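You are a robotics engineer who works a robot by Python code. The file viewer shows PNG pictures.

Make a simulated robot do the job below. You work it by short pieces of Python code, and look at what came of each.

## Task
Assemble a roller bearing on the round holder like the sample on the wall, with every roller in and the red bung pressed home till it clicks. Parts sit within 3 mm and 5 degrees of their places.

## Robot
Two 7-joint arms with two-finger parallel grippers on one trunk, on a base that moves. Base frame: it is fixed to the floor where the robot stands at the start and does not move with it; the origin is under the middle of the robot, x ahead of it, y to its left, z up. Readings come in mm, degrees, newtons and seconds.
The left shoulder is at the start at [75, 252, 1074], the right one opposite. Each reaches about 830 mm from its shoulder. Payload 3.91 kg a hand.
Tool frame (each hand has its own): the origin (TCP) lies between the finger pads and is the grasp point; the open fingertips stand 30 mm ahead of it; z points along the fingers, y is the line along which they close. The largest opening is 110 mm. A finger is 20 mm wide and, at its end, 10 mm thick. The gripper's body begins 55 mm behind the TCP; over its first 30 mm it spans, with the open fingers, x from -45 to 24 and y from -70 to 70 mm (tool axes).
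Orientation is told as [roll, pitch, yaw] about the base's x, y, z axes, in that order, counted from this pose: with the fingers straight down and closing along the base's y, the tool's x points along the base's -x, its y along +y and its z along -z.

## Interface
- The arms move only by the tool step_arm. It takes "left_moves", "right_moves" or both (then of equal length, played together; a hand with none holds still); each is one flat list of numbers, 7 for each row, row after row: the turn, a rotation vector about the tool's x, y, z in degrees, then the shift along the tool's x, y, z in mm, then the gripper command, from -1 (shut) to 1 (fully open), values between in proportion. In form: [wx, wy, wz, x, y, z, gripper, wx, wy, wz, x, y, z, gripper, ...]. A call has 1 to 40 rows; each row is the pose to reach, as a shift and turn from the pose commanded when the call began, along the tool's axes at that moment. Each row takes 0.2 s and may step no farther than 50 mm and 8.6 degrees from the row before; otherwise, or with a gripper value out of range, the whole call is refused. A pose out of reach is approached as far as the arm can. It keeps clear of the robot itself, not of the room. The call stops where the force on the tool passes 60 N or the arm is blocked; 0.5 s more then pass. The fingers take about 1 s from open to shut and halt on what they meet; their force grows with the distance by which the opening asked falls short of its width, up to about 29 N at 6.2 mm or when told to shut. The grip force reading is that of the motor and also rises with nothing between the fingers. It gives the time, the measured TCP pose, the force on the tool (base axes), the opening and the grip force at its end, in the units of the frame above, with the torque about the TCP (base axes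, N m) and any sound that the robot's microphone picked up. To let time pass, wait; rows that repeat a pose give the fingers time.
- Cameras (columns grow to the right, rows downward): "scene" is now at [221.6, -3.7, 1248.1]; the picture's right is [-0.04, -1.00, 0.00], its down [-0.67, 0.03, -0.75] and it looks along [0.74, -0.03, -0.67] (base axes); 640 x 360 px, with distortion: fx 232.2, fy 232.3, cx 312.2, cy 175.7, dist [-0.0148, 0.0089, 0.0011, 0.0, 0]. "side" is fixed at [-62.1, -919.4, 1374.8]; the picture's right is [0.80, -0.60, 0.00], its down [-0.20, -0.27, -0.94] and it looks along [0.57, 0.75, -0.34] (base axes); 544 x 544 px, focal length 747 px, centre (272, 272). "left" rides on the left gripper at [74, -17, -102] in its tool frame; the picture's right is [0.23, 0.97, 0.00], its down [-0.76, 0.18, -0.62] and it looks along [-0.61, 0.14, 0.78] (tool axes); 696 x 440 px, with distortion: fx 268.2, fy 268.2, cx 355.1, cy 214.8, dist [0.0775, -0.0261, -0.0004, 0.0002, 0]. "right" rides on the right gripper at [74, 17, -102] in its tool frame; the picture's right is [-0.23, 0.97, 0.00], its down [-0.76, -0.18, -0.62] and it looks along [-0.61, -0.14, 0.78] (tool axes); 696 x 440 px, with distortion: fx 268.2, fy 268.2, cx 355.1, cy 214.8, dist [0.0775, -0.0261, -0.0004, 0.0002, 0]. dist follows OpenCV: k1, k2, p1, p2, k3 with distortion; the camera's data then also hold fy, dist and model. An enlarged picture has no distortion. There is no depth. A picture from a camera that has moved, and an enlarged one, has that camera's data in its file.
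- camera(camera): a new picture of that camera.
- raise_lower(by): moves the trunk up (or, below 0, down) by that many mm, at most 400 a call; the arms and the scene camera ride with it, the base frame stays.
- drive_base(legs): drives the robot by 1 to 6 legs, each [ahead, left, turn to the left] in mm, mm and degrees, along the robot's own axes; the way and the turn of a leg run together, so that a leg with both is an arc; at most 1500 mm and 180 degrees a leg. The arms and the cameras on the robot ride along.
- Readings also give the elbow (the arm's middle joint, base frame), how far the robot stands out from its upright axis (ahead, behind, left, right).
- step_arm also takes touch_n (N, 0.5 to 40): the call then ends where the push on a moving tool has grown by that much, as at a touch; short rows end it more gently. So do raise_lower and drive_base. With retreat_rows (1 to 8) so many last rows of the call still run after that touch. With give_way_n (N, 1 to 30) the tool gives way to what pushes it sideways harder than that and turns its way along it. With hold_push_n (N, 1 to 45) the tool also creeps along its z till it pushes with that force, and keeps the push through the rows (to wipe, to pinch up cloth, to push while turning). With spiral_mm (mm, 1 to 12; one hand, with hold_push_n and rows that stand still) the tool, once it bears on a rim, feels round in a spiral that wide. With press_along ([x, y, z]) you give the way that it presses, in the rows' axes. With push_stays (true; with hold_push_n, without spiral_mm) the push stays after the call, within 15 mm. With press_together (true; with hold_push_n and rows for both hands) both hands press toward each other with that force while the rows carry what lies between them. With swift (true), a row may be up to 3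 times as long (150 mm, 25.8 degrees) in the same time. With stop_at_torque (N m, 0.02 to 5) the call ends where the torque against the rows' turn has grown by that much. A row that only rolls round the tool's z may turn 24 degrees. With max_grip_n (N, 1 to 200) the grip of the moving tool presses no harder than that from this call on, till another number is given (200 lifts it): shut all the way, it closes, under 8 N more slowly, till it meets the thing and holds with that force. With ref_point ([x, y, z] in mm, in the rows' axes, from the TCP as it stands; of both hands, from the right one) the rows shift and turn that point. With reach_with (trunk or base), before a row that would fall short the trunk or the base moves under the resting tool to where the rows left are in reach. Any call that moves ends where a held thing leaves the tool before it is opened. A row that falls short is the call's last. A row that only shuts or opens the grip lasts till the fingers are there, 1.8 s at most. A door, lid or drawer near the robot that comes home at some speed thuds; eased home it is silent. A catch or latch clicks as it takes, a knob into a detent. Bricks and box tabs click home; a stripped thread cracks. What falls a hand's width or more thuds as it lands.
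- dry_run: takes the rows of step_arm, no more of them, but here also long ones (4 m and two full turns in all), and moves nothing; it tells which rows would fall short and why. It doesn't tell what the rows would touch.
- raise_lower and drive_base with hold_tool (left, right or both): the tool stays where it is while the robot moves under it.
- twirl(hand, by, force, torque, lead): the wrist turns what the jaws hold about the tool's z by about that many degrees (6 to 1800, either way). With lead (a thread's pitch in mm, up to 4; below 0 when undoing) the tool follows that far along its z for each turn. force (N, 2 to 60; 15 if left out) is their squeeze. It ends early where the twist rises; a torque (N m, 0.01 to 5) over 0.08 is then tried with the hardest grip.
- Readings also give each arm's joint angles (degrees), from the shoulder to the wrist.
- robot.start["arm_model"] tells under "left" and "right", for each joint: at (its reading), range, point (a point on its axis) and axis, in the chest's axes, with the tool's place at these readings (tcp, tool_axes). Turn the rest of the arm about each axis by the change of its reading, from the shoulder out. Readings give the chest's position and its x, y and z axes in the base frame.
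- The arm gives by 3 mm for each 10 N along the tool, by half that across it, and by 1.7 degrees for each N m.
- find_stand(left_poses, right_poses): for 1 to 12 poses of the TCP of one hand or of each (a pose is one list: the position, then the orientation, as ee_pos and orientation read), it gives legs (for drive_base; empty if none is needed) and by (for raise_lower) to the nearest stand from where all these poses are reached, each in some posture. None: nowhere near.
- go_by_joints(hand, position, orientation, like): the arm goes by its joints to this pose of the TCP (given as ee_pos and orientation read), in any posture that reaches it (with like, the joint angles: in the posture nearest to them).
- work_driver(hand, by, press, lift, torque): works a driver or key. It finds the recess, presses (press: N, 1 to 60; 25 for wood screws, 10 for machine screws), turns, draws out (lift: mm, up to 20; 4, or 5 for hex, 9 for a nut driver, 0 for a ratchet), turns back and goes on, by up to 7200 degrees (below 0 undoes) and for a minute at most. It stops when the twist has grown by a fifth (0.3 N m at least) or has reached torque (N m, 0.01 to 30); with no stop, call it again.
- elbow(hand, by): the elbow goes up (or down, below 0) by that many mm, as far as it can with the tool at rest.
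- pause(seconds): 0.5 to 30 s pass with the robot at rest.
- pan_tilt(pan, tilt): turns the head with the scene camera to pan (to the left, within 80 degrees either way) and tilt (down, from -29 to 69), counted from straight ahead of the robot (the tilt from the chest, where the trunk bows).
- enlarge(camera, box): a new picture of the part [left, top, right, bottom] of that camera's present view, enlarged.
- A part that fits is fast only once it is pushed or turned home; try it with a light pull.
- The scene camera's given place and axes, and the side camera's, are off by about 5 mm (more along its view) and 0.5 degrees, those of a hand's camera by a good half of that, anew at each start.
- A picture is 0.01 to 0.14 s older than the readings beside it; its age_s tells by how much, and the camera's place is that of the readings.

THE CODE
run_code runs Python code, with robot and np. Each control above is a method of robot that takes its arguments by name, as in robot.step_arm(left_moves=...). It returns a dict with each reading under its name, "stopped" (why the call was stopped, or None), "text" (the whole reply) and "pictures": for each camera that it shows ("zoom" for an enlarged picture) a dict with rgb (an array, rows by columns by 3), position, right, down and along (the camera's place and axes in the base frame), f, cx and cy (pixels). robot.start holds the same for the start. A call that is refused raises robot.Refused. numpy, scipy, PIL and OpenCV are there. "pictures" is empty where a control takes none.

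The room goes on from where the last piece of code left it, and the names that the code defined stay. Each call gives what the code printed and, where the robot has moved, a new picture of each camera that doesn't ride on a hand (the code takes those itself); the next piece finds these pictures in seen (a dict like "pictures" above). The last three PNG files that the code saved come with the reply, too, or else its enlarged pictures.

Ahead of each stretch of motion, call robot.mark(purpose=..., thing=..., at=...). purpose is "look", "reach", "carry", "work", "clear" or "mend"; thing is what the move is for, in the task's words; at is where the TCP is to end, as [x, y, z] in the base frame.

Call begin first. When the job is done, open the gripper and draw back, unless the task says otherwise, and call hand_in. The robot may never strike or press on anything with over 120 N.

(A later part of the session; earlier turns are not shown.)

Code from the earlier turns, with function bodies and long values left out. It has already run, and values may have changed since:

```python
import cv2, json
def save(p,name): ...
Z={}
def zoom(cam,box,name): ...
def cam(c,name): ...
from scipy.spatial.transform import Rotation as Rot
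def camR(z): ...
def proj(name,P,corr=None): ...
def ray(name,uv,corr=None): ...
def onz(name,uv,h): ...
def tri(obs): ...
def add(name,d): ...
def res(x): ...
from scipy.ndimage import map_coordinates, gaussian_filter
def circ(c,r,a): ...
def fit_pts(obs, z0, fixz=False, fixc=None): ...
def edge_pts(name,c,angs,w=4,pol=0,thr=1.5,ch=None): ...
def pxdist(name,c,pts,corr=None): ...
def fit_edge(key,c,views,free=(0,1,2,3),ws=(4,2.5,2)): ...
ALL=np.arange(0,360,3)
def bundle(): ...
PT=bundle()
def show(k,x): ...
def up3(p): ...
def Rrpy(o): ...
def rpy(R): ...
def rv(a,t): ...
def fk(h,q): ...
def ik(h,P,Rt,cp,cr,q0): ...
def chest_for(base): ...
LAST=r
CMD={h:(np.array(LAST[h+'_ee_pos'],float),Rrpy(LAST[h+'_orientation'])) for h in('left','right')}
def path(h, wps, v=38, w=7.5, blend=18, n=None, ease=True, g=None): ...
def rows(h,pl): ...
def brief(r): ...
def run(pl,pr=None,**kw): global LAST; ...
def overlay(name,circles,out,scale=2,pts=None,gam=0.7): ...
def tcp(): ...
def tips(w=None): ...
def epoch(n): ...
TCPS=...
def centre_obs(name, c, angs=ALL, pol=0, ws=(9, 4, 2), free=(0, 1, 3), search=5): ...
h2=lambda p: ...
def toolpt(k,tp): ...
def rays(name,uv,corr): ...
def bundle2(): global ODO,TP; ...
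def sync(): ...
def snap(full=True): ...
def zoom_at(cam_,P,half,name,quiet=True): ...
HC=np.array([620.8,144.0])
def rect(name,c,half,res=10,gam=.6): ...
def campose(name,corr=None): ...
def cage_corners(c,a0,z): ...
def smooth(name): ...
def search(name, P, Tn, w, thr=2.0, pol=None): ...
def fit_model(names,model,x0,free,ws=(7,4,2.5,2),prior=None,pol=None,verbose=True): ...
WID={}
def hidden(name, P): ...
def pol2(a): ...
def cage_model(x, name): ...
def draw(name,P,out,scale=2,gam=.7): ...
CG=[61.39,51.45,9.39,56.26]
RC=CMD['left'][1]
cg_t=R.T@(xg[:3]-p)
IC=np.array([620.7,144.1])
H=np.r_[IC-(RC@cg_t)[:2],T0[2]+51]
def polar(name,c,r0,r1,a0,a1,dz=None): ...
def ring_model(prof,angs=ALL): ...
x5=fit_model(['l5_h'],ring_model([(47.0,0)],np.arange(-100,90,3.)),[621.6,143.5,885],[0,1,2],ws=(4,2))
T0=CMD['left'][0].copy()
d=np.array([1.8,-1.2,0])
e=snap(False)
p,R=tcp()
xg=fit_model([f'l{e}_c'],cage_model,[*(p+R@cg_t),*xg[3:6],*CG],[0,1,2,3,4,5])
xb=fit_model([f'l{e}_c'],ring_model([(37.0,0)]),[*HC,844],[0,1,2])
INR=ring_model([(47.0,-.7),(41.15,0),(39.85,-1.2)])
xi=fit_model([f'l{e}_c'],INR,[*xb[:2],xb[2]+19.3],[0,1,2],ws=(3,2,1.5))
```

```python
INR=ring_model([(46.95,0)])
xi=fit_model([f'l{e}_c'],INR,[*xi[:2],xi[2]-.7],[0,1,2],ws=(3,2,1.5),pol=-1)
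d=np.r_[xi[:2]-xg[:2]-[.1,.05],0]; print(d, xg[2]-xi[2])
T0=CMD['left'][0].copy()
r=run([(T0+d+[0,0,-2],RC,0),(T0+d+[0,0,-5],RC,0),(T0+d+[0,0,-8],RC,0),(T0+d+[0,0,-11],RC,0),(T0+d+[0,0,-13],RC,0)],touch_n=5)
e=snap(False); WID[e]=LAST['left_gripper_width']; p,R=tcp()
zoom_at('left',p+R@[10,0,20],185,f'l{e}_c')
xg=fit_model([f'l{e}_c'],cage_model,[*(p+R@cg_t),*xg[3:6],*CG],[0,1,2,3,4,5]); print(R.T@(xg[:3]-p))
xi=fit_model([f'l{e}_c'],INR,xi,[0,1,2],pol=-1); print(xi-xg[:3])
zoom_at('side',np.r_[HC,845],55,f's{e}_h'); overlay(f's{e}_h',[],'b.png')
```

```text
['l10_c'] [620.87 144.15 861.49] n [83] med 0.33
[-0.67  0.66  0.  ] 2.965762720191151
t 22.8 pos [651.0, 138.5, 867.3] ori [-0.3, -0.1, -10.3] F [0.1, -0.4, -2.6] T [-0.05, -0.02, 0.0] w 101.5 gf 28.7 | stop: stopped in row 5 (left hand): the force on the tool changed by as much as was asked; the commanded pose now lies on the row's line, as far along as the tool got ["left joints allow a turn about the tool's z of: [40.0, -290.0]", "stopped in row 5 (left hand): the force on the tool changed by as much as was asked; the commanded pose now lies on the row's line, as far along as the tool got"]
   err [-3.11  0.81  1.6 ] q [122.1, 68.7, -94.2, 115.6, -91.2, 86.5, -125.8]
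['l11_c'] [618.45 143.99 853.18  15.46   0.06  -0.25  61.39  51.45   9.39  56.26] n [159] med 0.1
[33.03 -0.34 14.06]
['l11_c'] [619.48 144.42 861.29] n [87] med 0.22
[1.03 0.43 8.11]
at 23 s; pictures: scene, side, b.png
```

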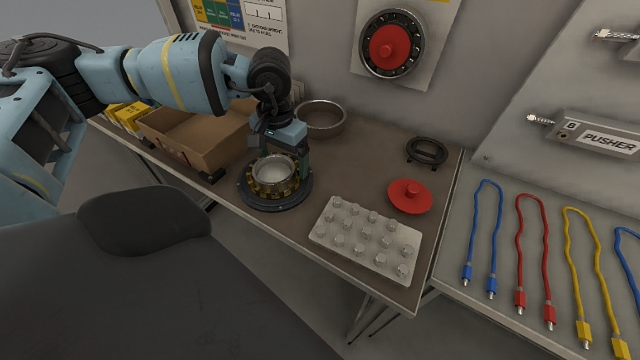

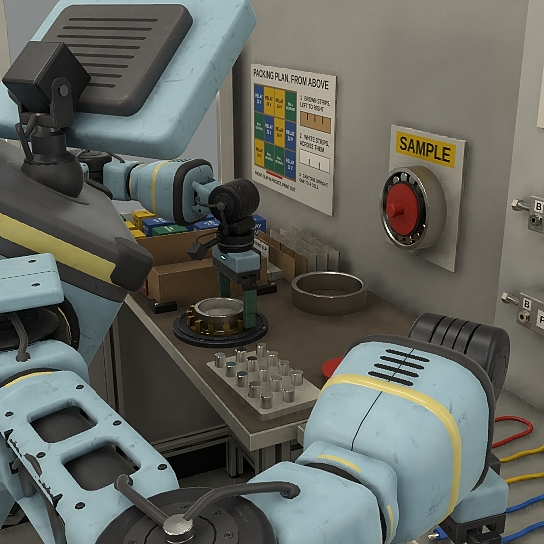

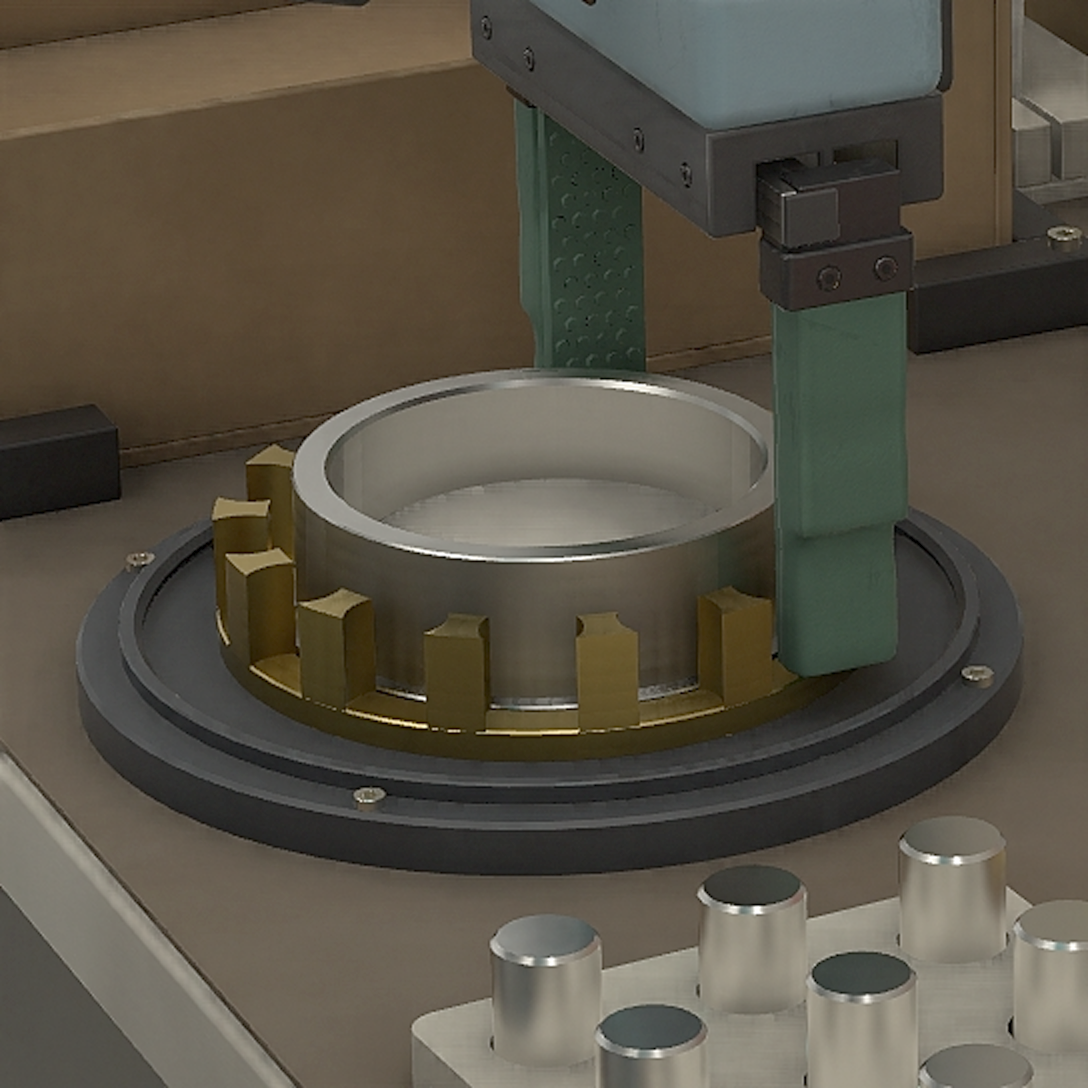

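```python
zoom_at('scene',np.r_[HC,845],55,f'c{e}_h')
for n in (f's{e}_h',f'c{e}_h'):
    def cm(x,name):
        P,T,v=cage_model(x,name)
        if name is not None:
            pc=campose(name)[0]; q=P+(pc-P)*((863.5-P[:,2])/(pc[2]-P[:,2]))[:,None]; v&=np.linalg.norm(q[:,:2]-HC,axis=1)>48
        return P,T,v
    x=fit_model([n],cm,[620,144,854.5,15.46,0,0,*CG],[0,1,3])
    c=np.r_[x[:2],862.5]; pc=campose(n)[0]; a=np.degrees(np.arctan2(c[1]-pc[1],c[0]-pc[0]))
    for b in(90,-90,0,180): print(round(a+b),polar(n,c,38,49,a+b-3,a+b+3))
c=np.r_[xg[:2],xg[2]+8.7]
for a in(-110,-90,-50,-10,30,70,90): print(a,polar(f'l{e}_c',c,38,49,a-3,a+3))
print(campose(f'l{e}_c')[0]-c)
```

```text
['s11_h'] [619.77 143.03 854.5   15.38   0.     0.    61.39  51.45   9.39  56.26] n [125] med 0.13
147 [(39.7, -1.1), (40.7, 10.0), (45.45, 0.8), (46.2, -11.3)]
-33 [(38.75, -0.6), (39.7, -0.7), (40.2, -1.0), (40.95, 5.2), (42.05, -5.1), (42.8, -1.1), (47.25, 0.7)]
57 [(44.5, -1.6), (47.7, -0.8)]
237 [(39.15, -0.4), (43.75, 8.1), (45.1, -9.2)]
['c11_h'] [619.84 143.37 854.5   15.39   0.     0.    61.39  51.45   9.39  56.26] n [170] med 0.1
125 [(39.9, -1.9), (40.9, 2.0), (46.7, -3.2)]
-55 [(40.05, -0.7), (41.0, 1.6), (46.95, -2.9), (48.0, -1.5)]
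35 [(40.5, 2.9), (42.65, -4.6), (48.3, -4.1)]
215 [(39.5, -6.2), (45.05, 3.3), (46.0, -3.6)]
-110 [(38.7, 0.5), (39.25, -5.6), (40.35, 10.3), (46.0, -8.1), (46.4, 5.6)]
-90 [(38.3, 0.4), (38.85, 0.4), (40.0, -0.7), (40.6, -0.5), (46.5, -7.0), (47.45, -0.6), (48.15, 7.2)]
-50 [(39.55, 3.3), (41.15, -3.0), (46.9, -6.5)]
-10 [(39.9, -1.3), (41.65, 1.0), (47.4, -2.4)]
30 [(40.1, 2.7), (41.9, -3.6), (47.65, -7.0)]
70 [(40.0, -3.2), (41.65, -1.4), (47.15, -1.9)]
90 [(39.95, -3.9), (41.35, 3.7), (47.1, -9.2)]
[-43.04  -8.3  109.03]
at 23 s; pictures: 136_zoom.png
```

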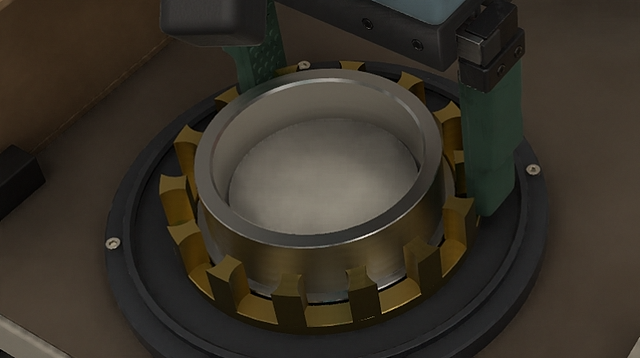

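```python
CMD['left']=(np.r_[(T0+d)[:2],868.3],RC); T0=CMD['left'][0]+[0.6,0.3,0]
robot.mark(purpose='clear',thing='cage',at=list(T0))
r=run([(T0,RC,0),(T0,RC,110)])
OR_=[0,0,-7.5]; RR=Rrpy(OR_)
ORDER=['20','10','00','21','11','01','22','12','02','23','13','03','14','04']
TR=np.r_[PT['20'][:2],870.5]
robot.mark(purpose='reach',thing='roller',at=list(TR))
r=run(path('left',[(T0+[0,0,32],RC,110),(T0+[-4,-12,46],RC,110),(TR+[3,14,40],OR_,28),(TR+[0,0,16],OR_,28)],v=32,blend=12))
e=snap(); WID[e]=LAST['left_gripper_width']; p,R=tcp()
zoom_at('left',p+R@[0,0,30],110,f'l{e}_r')
overlay(f'l{e}_r',[np.r_[PT[k],8.0] for k in ORDER],'a.png',pts=tips())
zoom_at('scene',np.r_[HC,845],55,f'c{e}_h'); zoom_at('side',np.r_[HC,845],50,f's{e}_h')
for n in 'cs': x=fit_model([f'{n}{e}_h'],cm,[620,144,854.5,15.46,0,0,*CG],[0,1,3])
overlay(f'c{e}_h',[],'b.png')
```

```text
t 23.5 pos [651.7, 137.6, 867.4] ori [-0.3, -0.1, -10.4] F [0.4, -1.0, 0.4] T [0.02, 0.02, 0.03] w 110.2 gf 0.0 | stop: None ["left joints allow a turn about the tool's z of: [40.0, -290.0]"]
   err [-3.01 -0.39 -0.9 ] q [122.1, 68.7, -94.1, 115.4, -91.2, 86.5, -126.0]
t 25.5 pos [599.9, -11.1, 886.0] ori [0.0, -0.4, -7.7] F [0.2, -0.5, -0.5] T [0.01, -0.02, 0.03] w 28.4 gf 0.0 | stop: None ["left joints allow a turn about the tool's z of: [70.0, -270.0]"]
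   err [-0.86 -0.8  -0.5 ] q [122.7, 46.3, -92.0, 118.3, -89.9, 88.6, -98.1]
['c12_h'] [620.29 143.5  854.5   15.35   0.     0.    61.39  51.45   9.39  56.26] n [230] med 0.07
['s12_h'] [620.28 143.13 854.5   15.4    0.     0.    61.39  51.45   9.39  56.26] n [136] med 0.13
at 25 s; pictures: scene, side, l12.png, a.png, b.png
```

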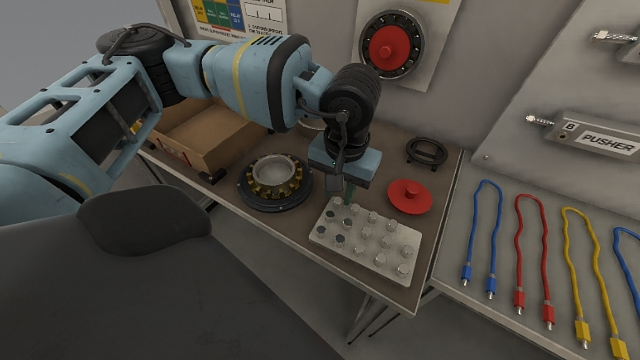

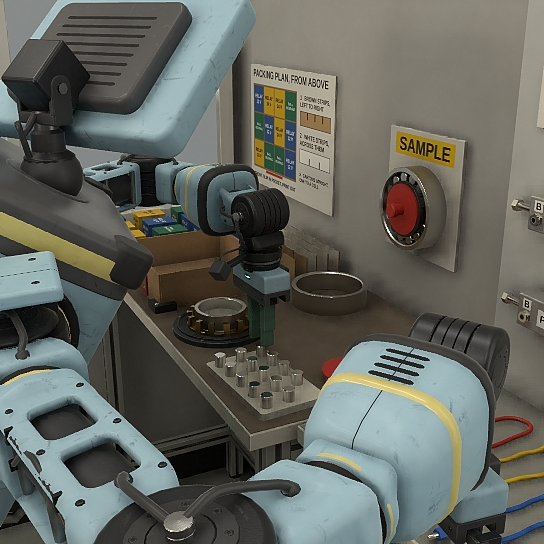

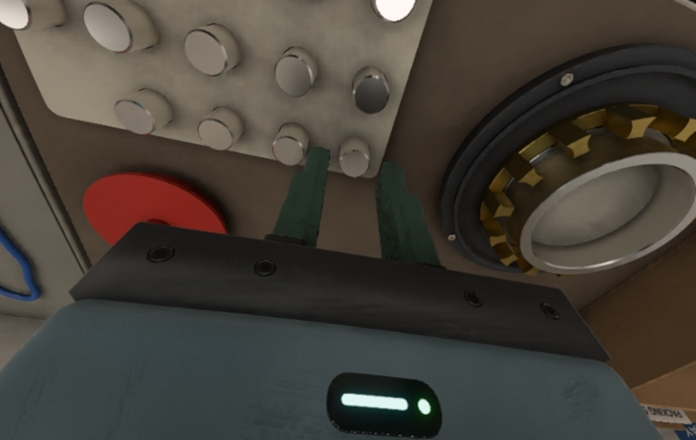

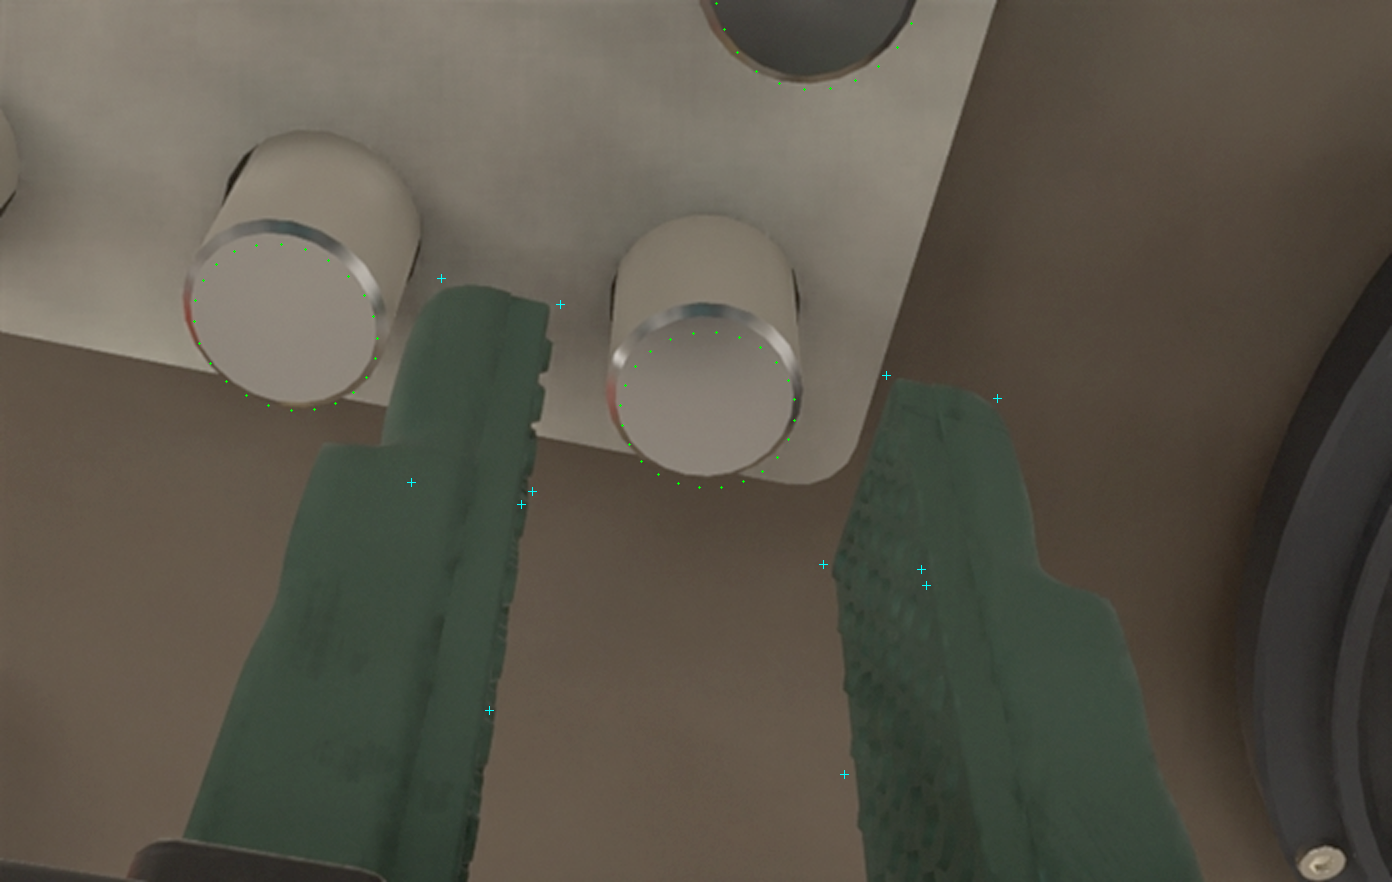

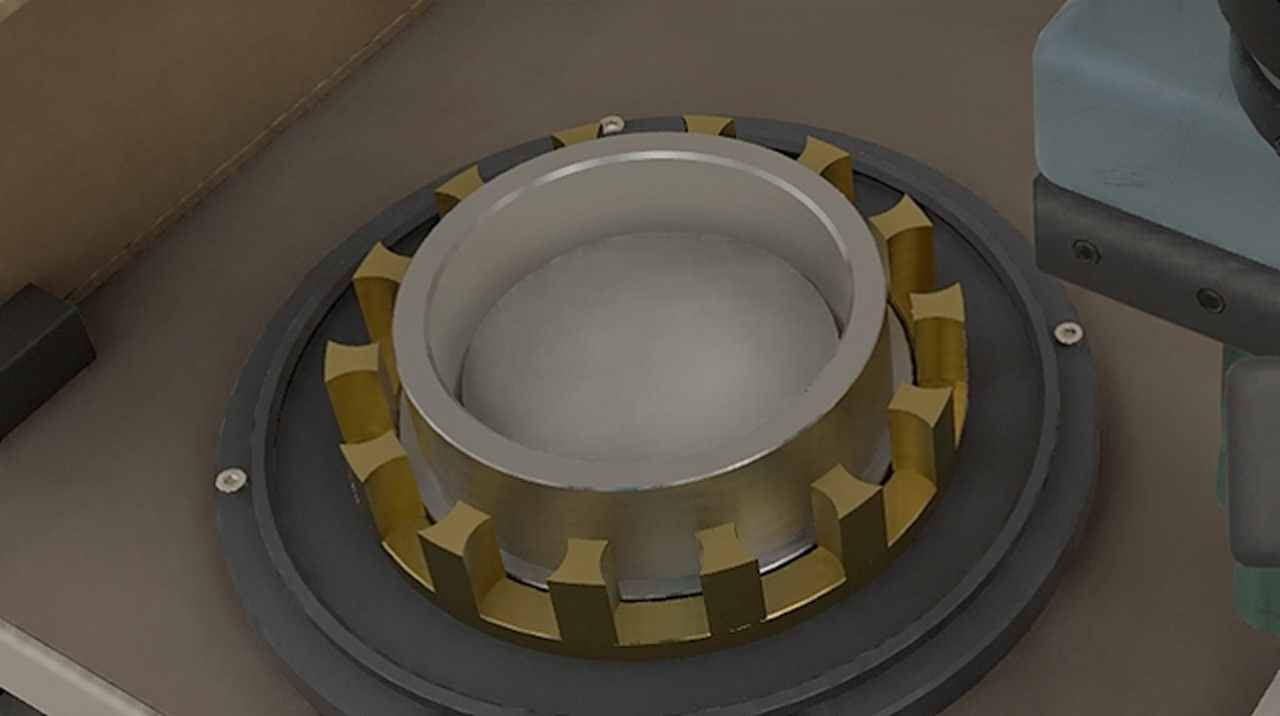

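```python
zoom_at('left',p+R@[0,0,36],58,f'l{e}_z')
def top_model(x,name):
    # cx,cy,z,rtop,rfull,chamfer ; near half only for lower circle
    a=np.radians(np.arange(0,360,6.)); b=np.radians(np.arange(80,280,6.)); N=np.vstack([pol2(a),pol2(b)])
    P=np.vstack([x[3]*pol2(a),x[4]*pol2(b)-[0,0,x[5]]])+x[:3]
    return P,np.c_[N,np.cross([0,0,1],N)],np.ones(len(P),bool)
RP={}
for k in('20','21','22','10','11','12'):
    n=f'l{e}_{k}'; zoom_at('left',PT[k],58,n)
    c=centre_obs(n,np.r_[PT[k],8.2],search=2.5)
    x=fit_model([n],top_model,[*c[:3],7.9,8.9,1.0],[0,1,3,4,5],ws=(3,2,1.5)); RP[k]=x; print('   ',k,x[:2]-PT[k][:2])
draw(f'l{e}_20',top_model(RP['20'],None)[0],'a.png')
zoom_at('left',np.r_[HC,855],150,f'l{e}_c')
x=fit_model([f'l{e}_c'],cm,[620.3,143.5,854.5,15.38,0,0,*CG],[0,1,2,3])
```

```text
l12_20 [599.38 -10.71 849.49   8.05] n [116] med 0.16
['l12_20'] [599.39 -10.72 849.49   8.05   8.94   0.98] n [90] med 0.18
    20 [-1.38 -0.41]
l12_21 [595.35 -48.57 849.51   8.23] n [92] med 0.59
['l12_21'] [595.35 -48.32 849.51   8.05   8.93   0.95] n [92] med 0.17
    21 [-0.85 -0.14]
l12_22 [590.19 -85.77 849.44   8.04] n [116] med 0.21
['l12_22'] [590.19 -85.77 849.44   8.04   8.93   0.91] n [94] med 0.2
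    22 [-0.81  0.03]
l12_10 [561.78  -6.16 849.45   8.03] n [116] med 0.19
['l12_10'] [561.78  -6.16 849.45   8.03   8.93   0.87] n [84] med 0.21
    10 [-1.04 -0.75]
l12_11 [557.36 -43.46 849.45   8.03] n [117] med 0.23
['l12_11'] [557.36 -43.46 849.45   8.03   8.92   0.91] n [88] med 0.23
    11 [-0.97 -0.24]
l12_12 [552.64 -81.14 849.5    8.03] n [119] med 0.27
['l12_12'] [552.64 -81.14 849.5    8.03   8.92   0.93] n [93] med 0.27
    12 [-0.82 -0.29]
['l12_c'] [619.34 143.2  853.28  15.6    0.     0.    61.39  51.45   9.39  56.26] n [132] med 0.2
at 25 s; pictures: a.png
```

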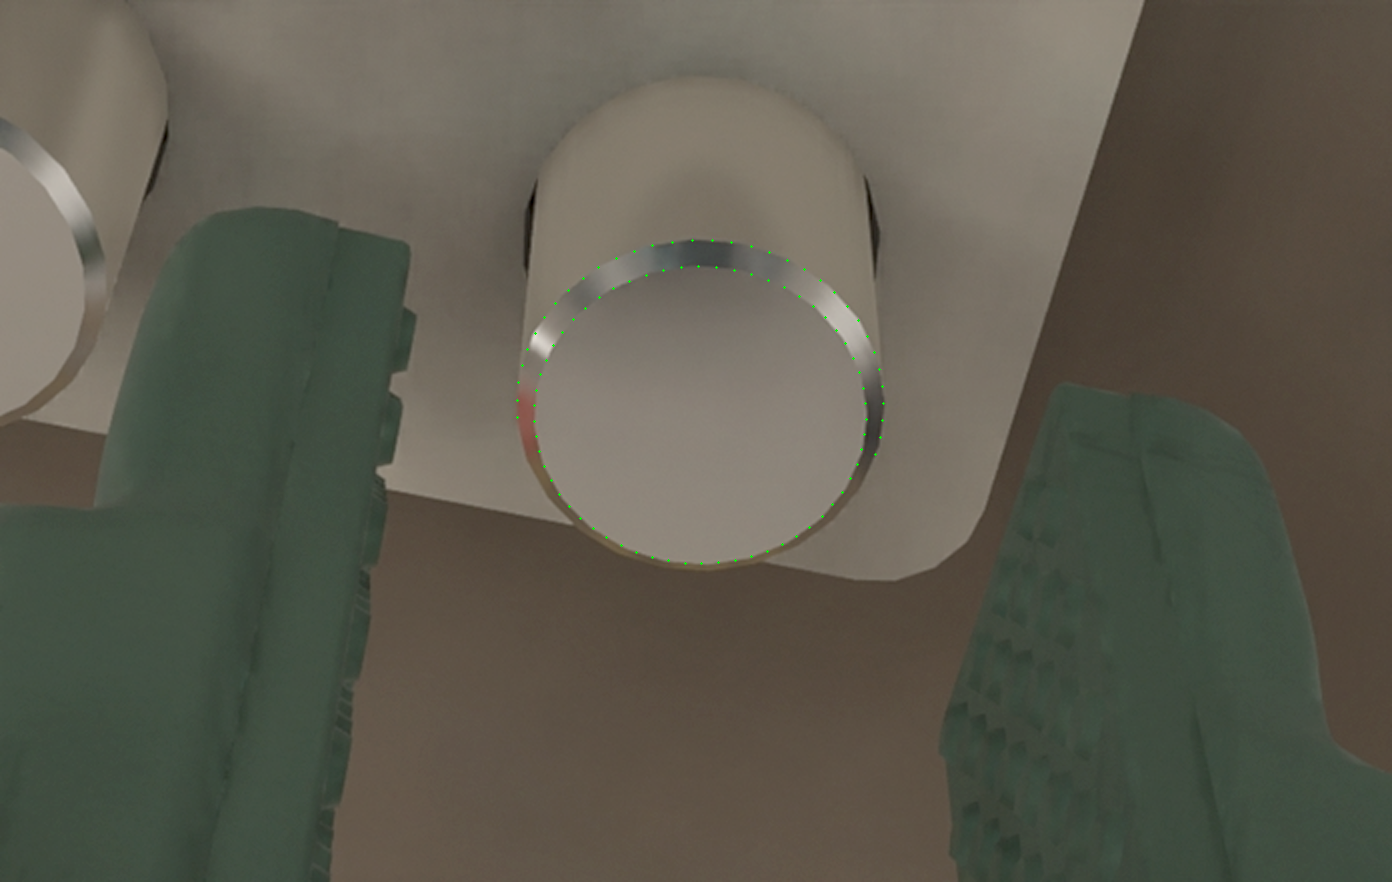

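```python
CAGE=np.array([620.4,143.6,854.5,15.38])
def pocket(k,c=None,r=56.25):
    c=CAGE if c is None else c; a=np.radians(c[3]+180/14+360/14*(k-5)); return np.array([c[0]+r*np.cos(a),c[1]+r*np.sin(a),c[2]])
T0=CMD['left'][0].copy(); T=T0+[0.1,0.4,-16.6]
r=run([(T0+[0.1,0.4,-11],RR,28),(T,RR,28),(T,RR,0)])
e=snap(False); WID[e]=LAST['left_gripper_width']; p,R=tcp()
zoom_at('left',p+R@[0,0,32],58,f'l{e}_z')
x=fit_model([f'l{e}_z'],top_model,[*(p+R@[0,0,21]),8.1,9.0,.9],[0,1,2],ws=(12,6,3,2)); rt=R.T@(x[:3]-p); print(rt)
assert 16<LAST['left_gripper_width']<19
T0=CMD['left'][0].copy(); H=pocket(0,r=58.3)+[0,0,3+46.7]
robot.mark(purpose='carry',thing='roller',at=list(pocket(0)+[0,0,40]))
r=run(path('left',[(T0+[0,0,34],RR),(np.r_[(T0[:2]+H[:2])/2,922],RR),(H+[0,0,16],RR),(H,RR)],v=22,blend=12))
e=snap(False); WID[e]=LAST['left_gripper_width']; p,R=tcp()
zoom_at('left',p+R@[0,0,32],58,f'l{e}_z'); zoom_at('side',p+R@[0,0,35],45,f's{e}_z'); zoom_at('scene',p+R@[0,0,35],53,f'c{e}_z')
for n,o in zip('lsc','abc'): overlay(f'{n}{e}_z',[np.r_[p+R@rt,8.1],np.r_[p+R@(rt+[0,0,24.8]),9]],o+'.png')
```

```text
t 26.6 pos [601.2, -9.6, 871.1] ori [-0.1, -0.3, -7.3] F [0.0, -0.3, 1.6] T [0.01, 0.0, -0.02] w 16.9 gf 29.1 | stop: None ["left joints allow a turn about the tool's z of: [70.0, -270.0]"]
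   err [0.34 0.3  1.2 ] q [120.9, 46.5, -92.8, 118.1, -91.9, 87.3, -97.9]
['l13_z'] [600.16  -9.34 850.29   8.1    9.     0.9 ] n [76] med 0.22
[ 1.17  0.16 20.8 ]
t 28.7 pos [606.1, 86.1, 904.8] ori [0.0, -0.3, -7.3] F [0.1, -0.6, -0.2] T [-0.03, 0.0, -0.02] w 16.9 gf 28.9 | stop: None ["left joints allow a turn about the tool's z of: [60.0, -280.0]"]
   err [-3.84 -0.15  0.6 ] q [123.9, 63.5, -90.3, 124.1, -88.0, 91.0, -109.0]
at 29 s; pictures: scene, side, a.png, b.png, c.png
```

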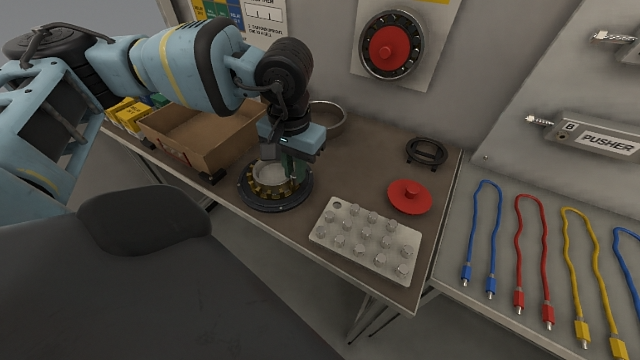

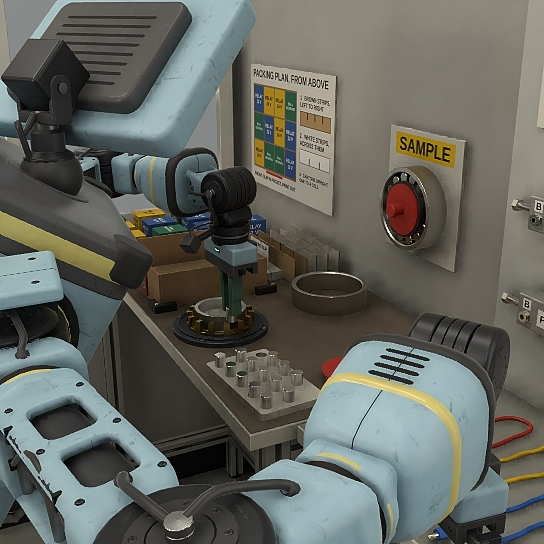

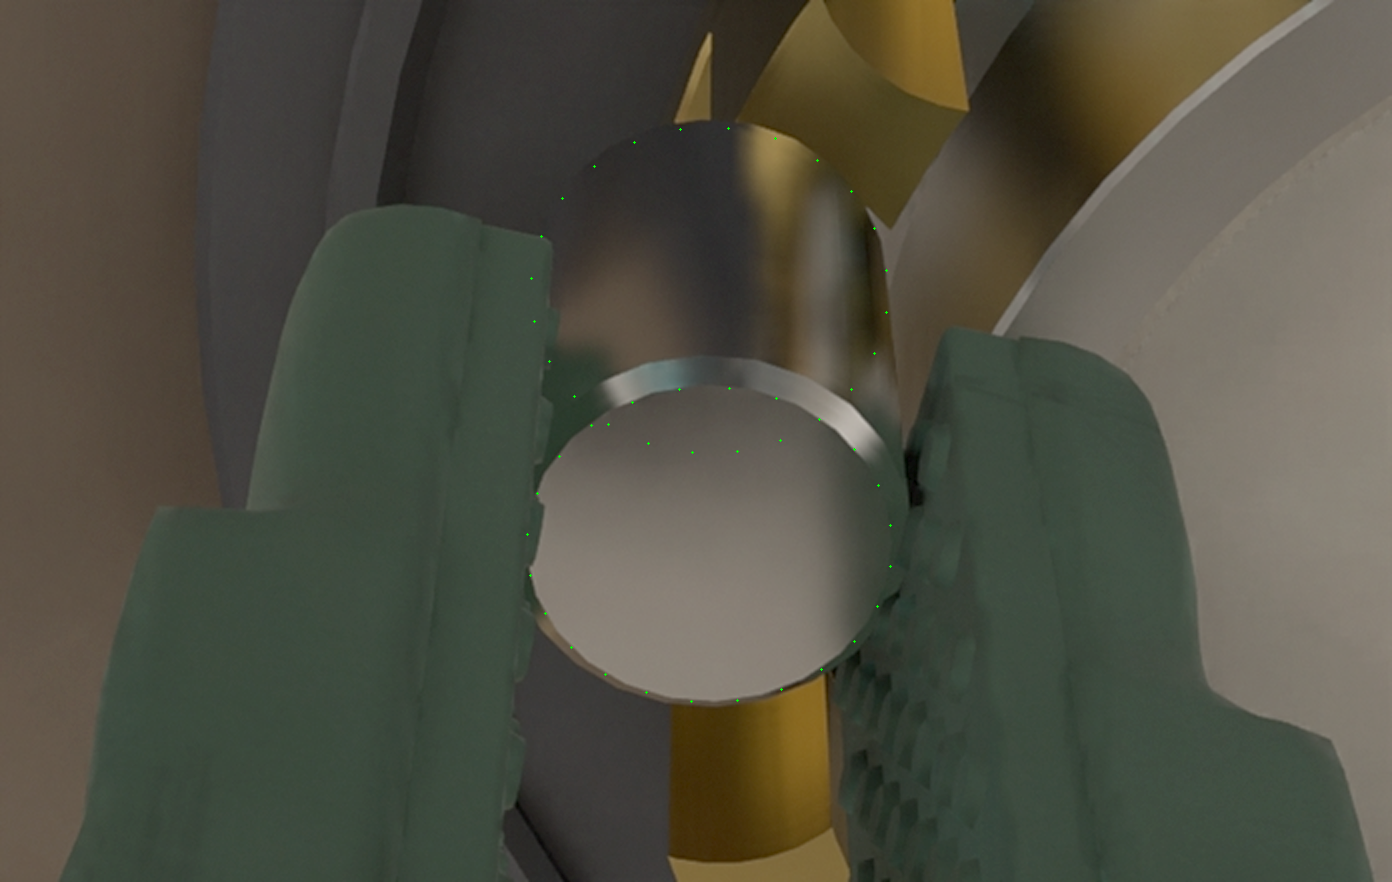

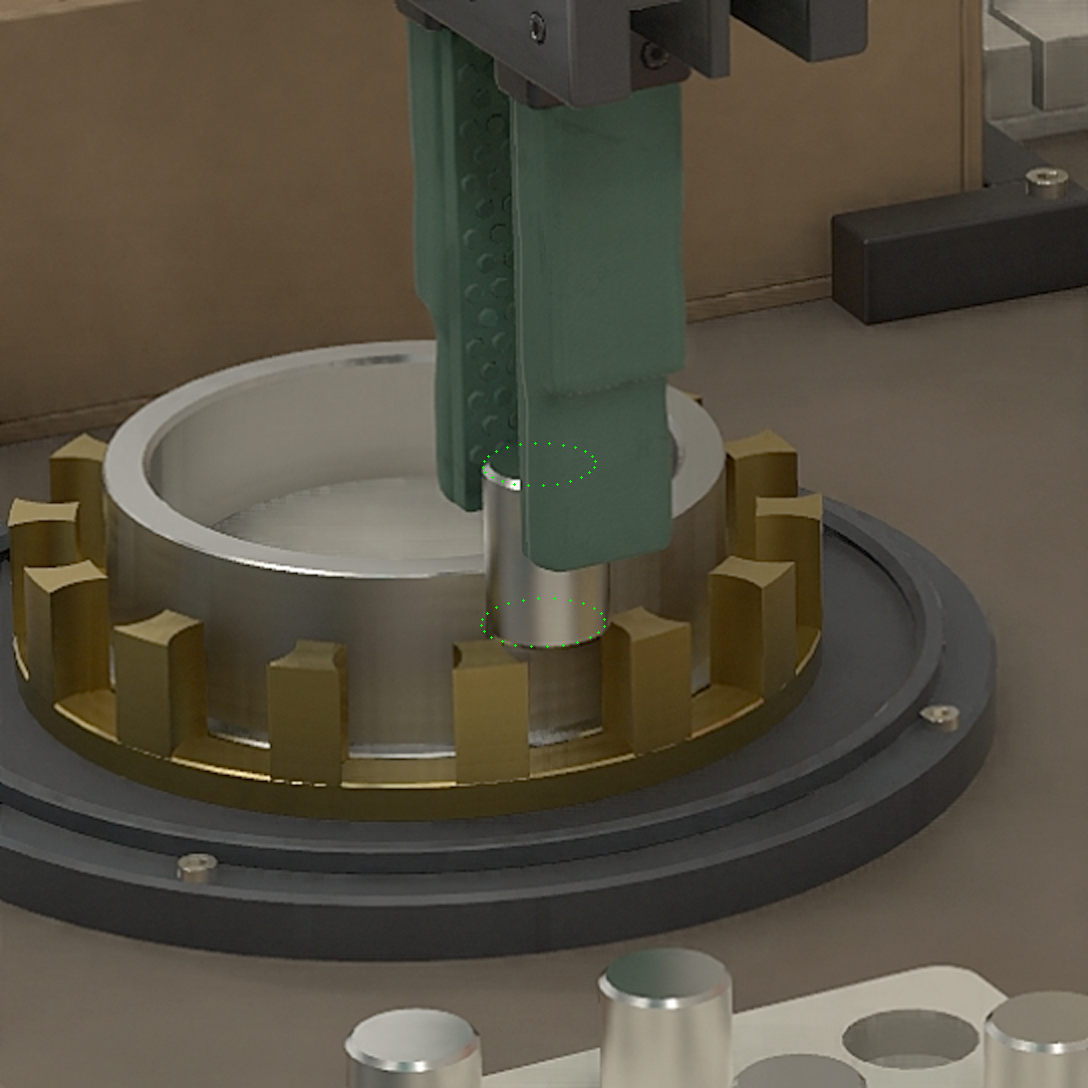

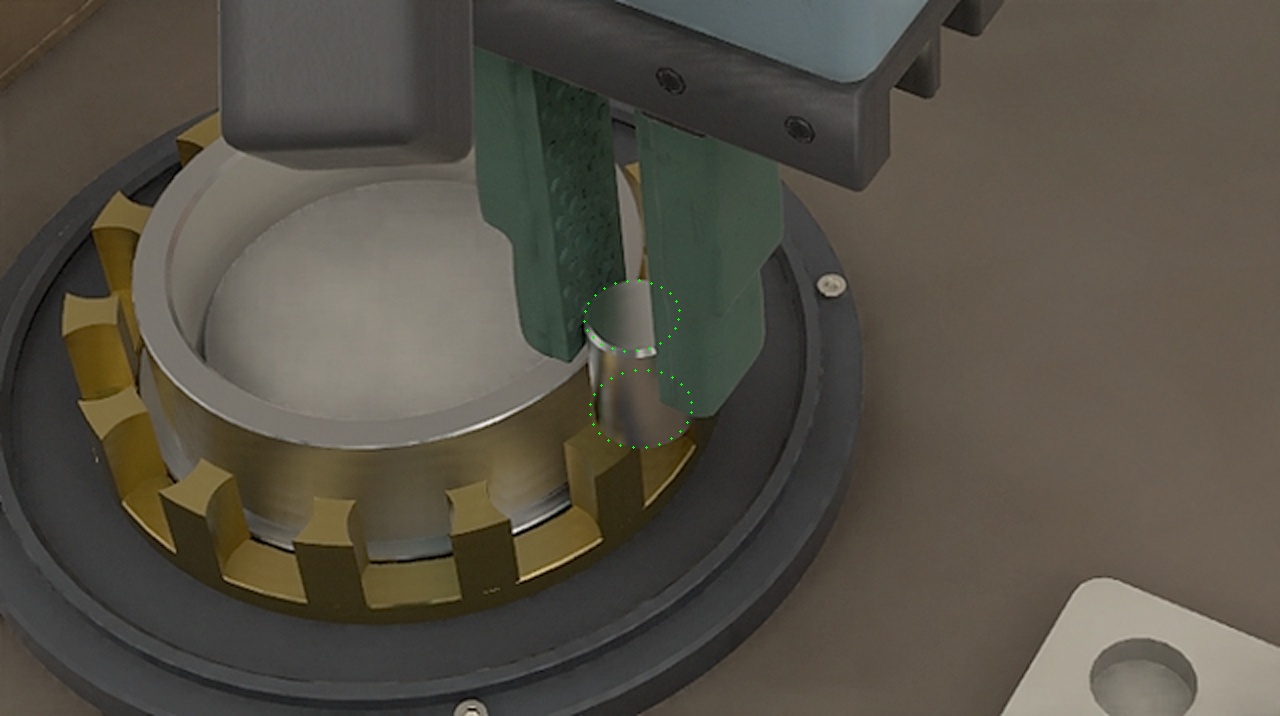

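```python
def roller_model(x,name,cp=None):
    # top centre (3), tiltx, tilty, length
    cp=roller_model.cp; b0=np.arctan2(cp[1]-x[1],cp[0]-x[0])
    a=np.radians(np.arange(0,360,5.)); b=b0+np.radians(np.arange(-70,71,5.)); c=b0+np.radians(np.arange(-65,66,5.))
    N=np.vstack([pol2(a),pol2(b),pol2(c)]); P=np.vstack([8.08*pol2(a),8.98*pol2(b)-[0,0,.9],8.98*pol2(c)-[0,0,x[5]-.9]])
    Rm=Rot.from_rotvec(np.radians([x[3],x[4],0])).as_matrix(); P=P@Rm.T+x[:3]
    v=None
    if name is not None:
        v=~hidden(name,P)
        if roller_model.top: v[-len(c):]=False
    return P,np.c_[N@Rm.T,np.cross([0,0,1],N)@Rm.T],v
FILLED=[]
def cm(x,name):
    P,T,v=cage_model(x,name)
    if name is not None:
        pc=campose(name)[0]
        def at(h): return (P+(pc-P)*((h-P[:,2])/(pc[2]-P[:,2]))[:,None])[:,:2]
        v&=np.linalg.norm(at(x[2]+9)-x[:2],axis=1)>48
        for k in FILLED:
            q=pocket(k,x)[:2]
            for h in(0,4,8.5): v&=np.linalg.norm(at(x[2]+h)-q,axis=1)>10
        if 15<WID.get(epoch(name),0)<19:
            p,R=TCPS[epoch(name)]
            for h in(20,29,38,48): v&=np.linalg.norm(at(p[2]-h)-p[:2],axis=1)>11
    return P,T,v
roller_model.cp=campose(f'l{e}_z')[0]; roller_model.top=True
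x=fit_model([f'l{e}_z'],roller_model,[*(p+R@rt),0,-.3,26],[0,1,2,3,4],ws=(4,2,1.5)); print(R.T@(x[:3]-p))
roller_model.top=False
x=fit_model([f'l{e}_z'],roller_model,x,[0,1,2,3,4,5],ws=(4,2,1.5)); print(R.T@(x[:3]-p))
for L in(26,26.5,27):
    y=fit_model([f'l{e}_z'],roller_model,[*x[:5],L],[0,1,2,3,4],ws=(4,2,1.5)); print(R.T@(y[:3]-p), y[:3]+Rot.from_rotvec(np.radians([y[3],y[4],0])).apply([0,0,-L]))
zoom_at('left',(np.r_[HC,855]+pocket(0))/2,165,f'l{e}_c')
xg=fit_model([f'l{e}_c'],cm,[*CAGE,0.05,-0.2,*CG],[0,1,2,3]); print(pocket(0,xg))
P,_,v=cm(xg,f'l{e}_c'); draw(f'l{e}_c',P[v],'a.png')
im=cv2.resize(Z[f's{e}_z']['rgb'][210:350,210:350],None,fx=8,fy=8,interpolation=cv2.INTER_CUBIC); save((255*(im/255.)**.7).astype(np.uint8),'b.png')
roller_model.cp=campose('l13_z')[0]; roller_model.top=True; p3,R3=TCPS[13]
x3=fit_model(['l13_z'],roller_model,[*(p3+R3@rt),0,-.3,26],[0,1,2,3,4],ws=(4,2,1.5)); print(R3.T@(x3[:3]-p3))
```

```text
['l14_z'] [604.69  86.33 884.45  -0.01   0.11  26.  ] n [59] med 0.16
[ 1.53  0.05 20.34]
['l14_z'] [604.89  86.36 884.1   -0.14  -0.27  26.23] n [73] med 0.17
[ 1.34  0.1  20.69]
['l14_z'] [604.79  86.34 884.29  -0.15  -0.07  26.  ] n [72] med 0.19
[ 1.44  0.07 20.51] [604.82  86.28 858.29]
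['l14_z'] [605.01  86.37 883.9   -0.14  -0.48  26.5 ] n [73] med 0.17
[ 1.22  0.13 20.89] [605.23  86.31 857.4 ]
['l14_z'] [605.22  86.4  883.55  -0.1   -0.87  27.  ] n [73] med 0.21
[ 1.02  0.19 21.24] [605.63  86.36 856.55]
['l14_c'] [619.68 144.1  854.58  15.43   0.05  -0.2   61.39  51.45   9.39  56.26] n [162] med 0.11
[609.64  88.75 854.58]
['l13_z'] [599.88  -9.37 850.76  -0.11   0.13  26.  ] n [58] med 0.14
[ 1.44  0.1  20.33]
at 29 s; pictures: a.png, b.png
```

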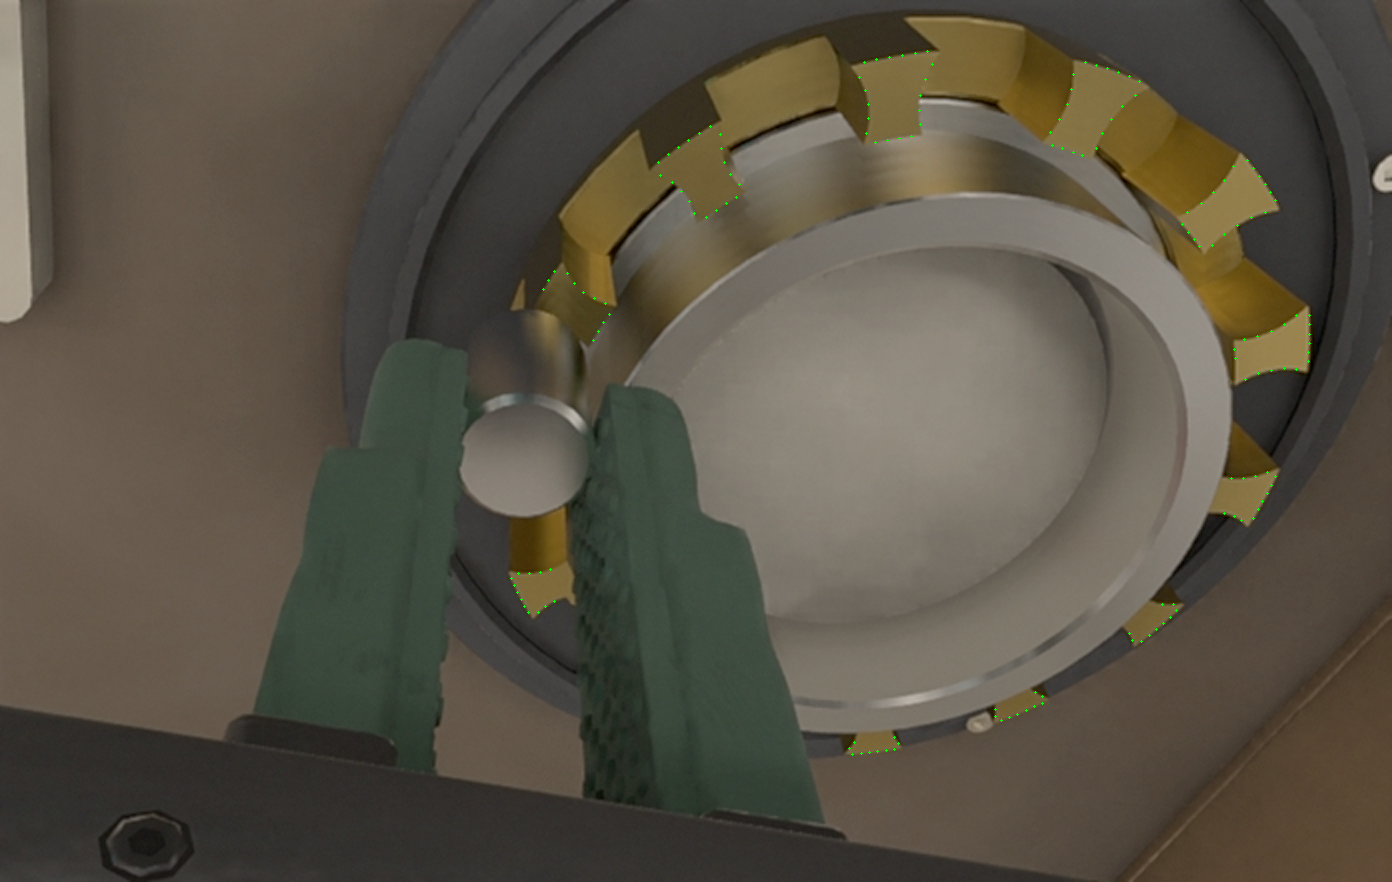

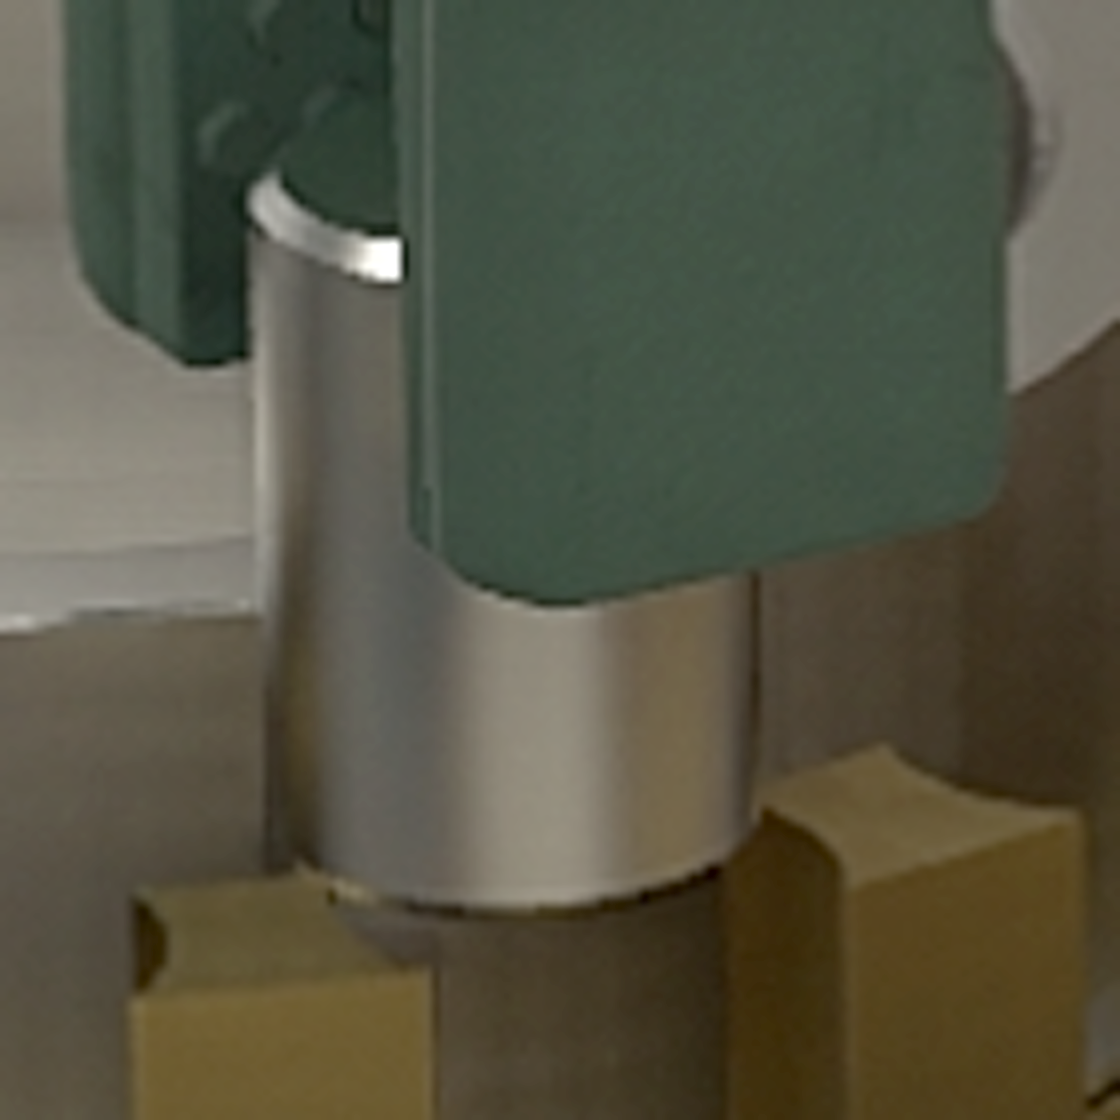

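```python
RT=np.array([*rt]); RTILT=np.array([-.1,-.1])
def measure(k,verbose=False,side=False):
    global RT,RTILT
    e=snap(False); WID[e]=LAST['left_gripper_width']; p,R=tcp()
    nz,nc=f'l{e}_z',f'l{e}_c'
    zoom_at('left',p+R@[0,0,32],58,nz); zoom_at('left',(2*np.r_[HC,855]+pocket(k))/3,165,nc)
    roller_model.cp=campose(nz)[0]; roller_model.top=True
    y=fit_model([nz],roller_model,[*(p+R@RT),*RTILT,26.05],[0,1,2],ws=(8,4,2),verbose=False); roller_model.top=False
    y=fit_model([nz],roller_model,y,[0,1,2,3,4],ws=(5,2.5,1.5),verbose=verbose); q1=fit_model.q
    RT=R.T@(y[:3]-p); RTILT=y[3:5].copy()
    foot=y[:3]+Rot.from_rotvec(np.radians([y[3],y[4],0])).apply([0,0,-26.05])
    xg=fit_model([nc],cm,[*CAGE,0.05,-0.2,*CG],[0,1,2,3],ws=(8,4,2.5,2),verbose=verbose); q2=fit_model.q
    d=pocket(k,xg)-foot; true=p+CAGE[:3]-xg[:3]
    print(f'  e{e} roller in tool',RT,'tilt',RTILT,q1[0],round(q1[1],2),'| cage',xg[:4],q2[0],round(q2[1],2),'| to pocket',d,'| true-cmd',true-CMD['left'][0])
    measure.last=dict(e=e,y=y,xg=xg,foot=foot,true=true,q=(q1,q2))
    return d
xs=fit_model([f's{e}_z'],cm,[*CAGE,0,0,*CG],[0,1,3])
print('side px: model foot',proj(f's{e}_z',np.array([604.85,86.3,859.1])-xg[:3]+xs[:3]),'seen u 273.56; px/mm 3.4')
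T0=CMD['left'][0].copy(); d=np.array([4.8,2.4,0])
r=run([(T0+.75*d+[0,0,-1],RR,0),(T0+d+[0,0,-2],RR,0)])
d=measure(0)
```

```text
['s14_z'] [620.24 143.14 854.5   15.51   0.     0.    61.39  51.45   9.39  56.26] n [174] med 0.18
side px: model foot [[273.67 312.29]] seen u 273.56; px/mm 3.4
t 29.3 pos [611.6, 86.8, 902.3] ori [-0.1, -0.2, -7.3] F [-0.2, -0.1, -0.3] T [0.0, 0.0, -0.01] w 16.9 gf 29.2 | stop: None ["left joints allow a turn about the tool's z of: [60.0, -280.0]"]
   err [-3.14 -1.85  0.1 ] q [123.6, 63.6, -90.3, 122.9, -88.3, 90.8, -110.2]
  e15 roller in tool [ 1.25  0.04 20.47] tilt [-0.27 -0.06] 82 0.19 | cage [619.22 142.25 854.22  15.42] 167 0.1 | to pocket [-1.29  0.08 -1.55] | true-cmd [-1.96 -0.5   0.38]
at 29 s; pictures: scene, side, 169_zoom.png, 170_zoom.png
```

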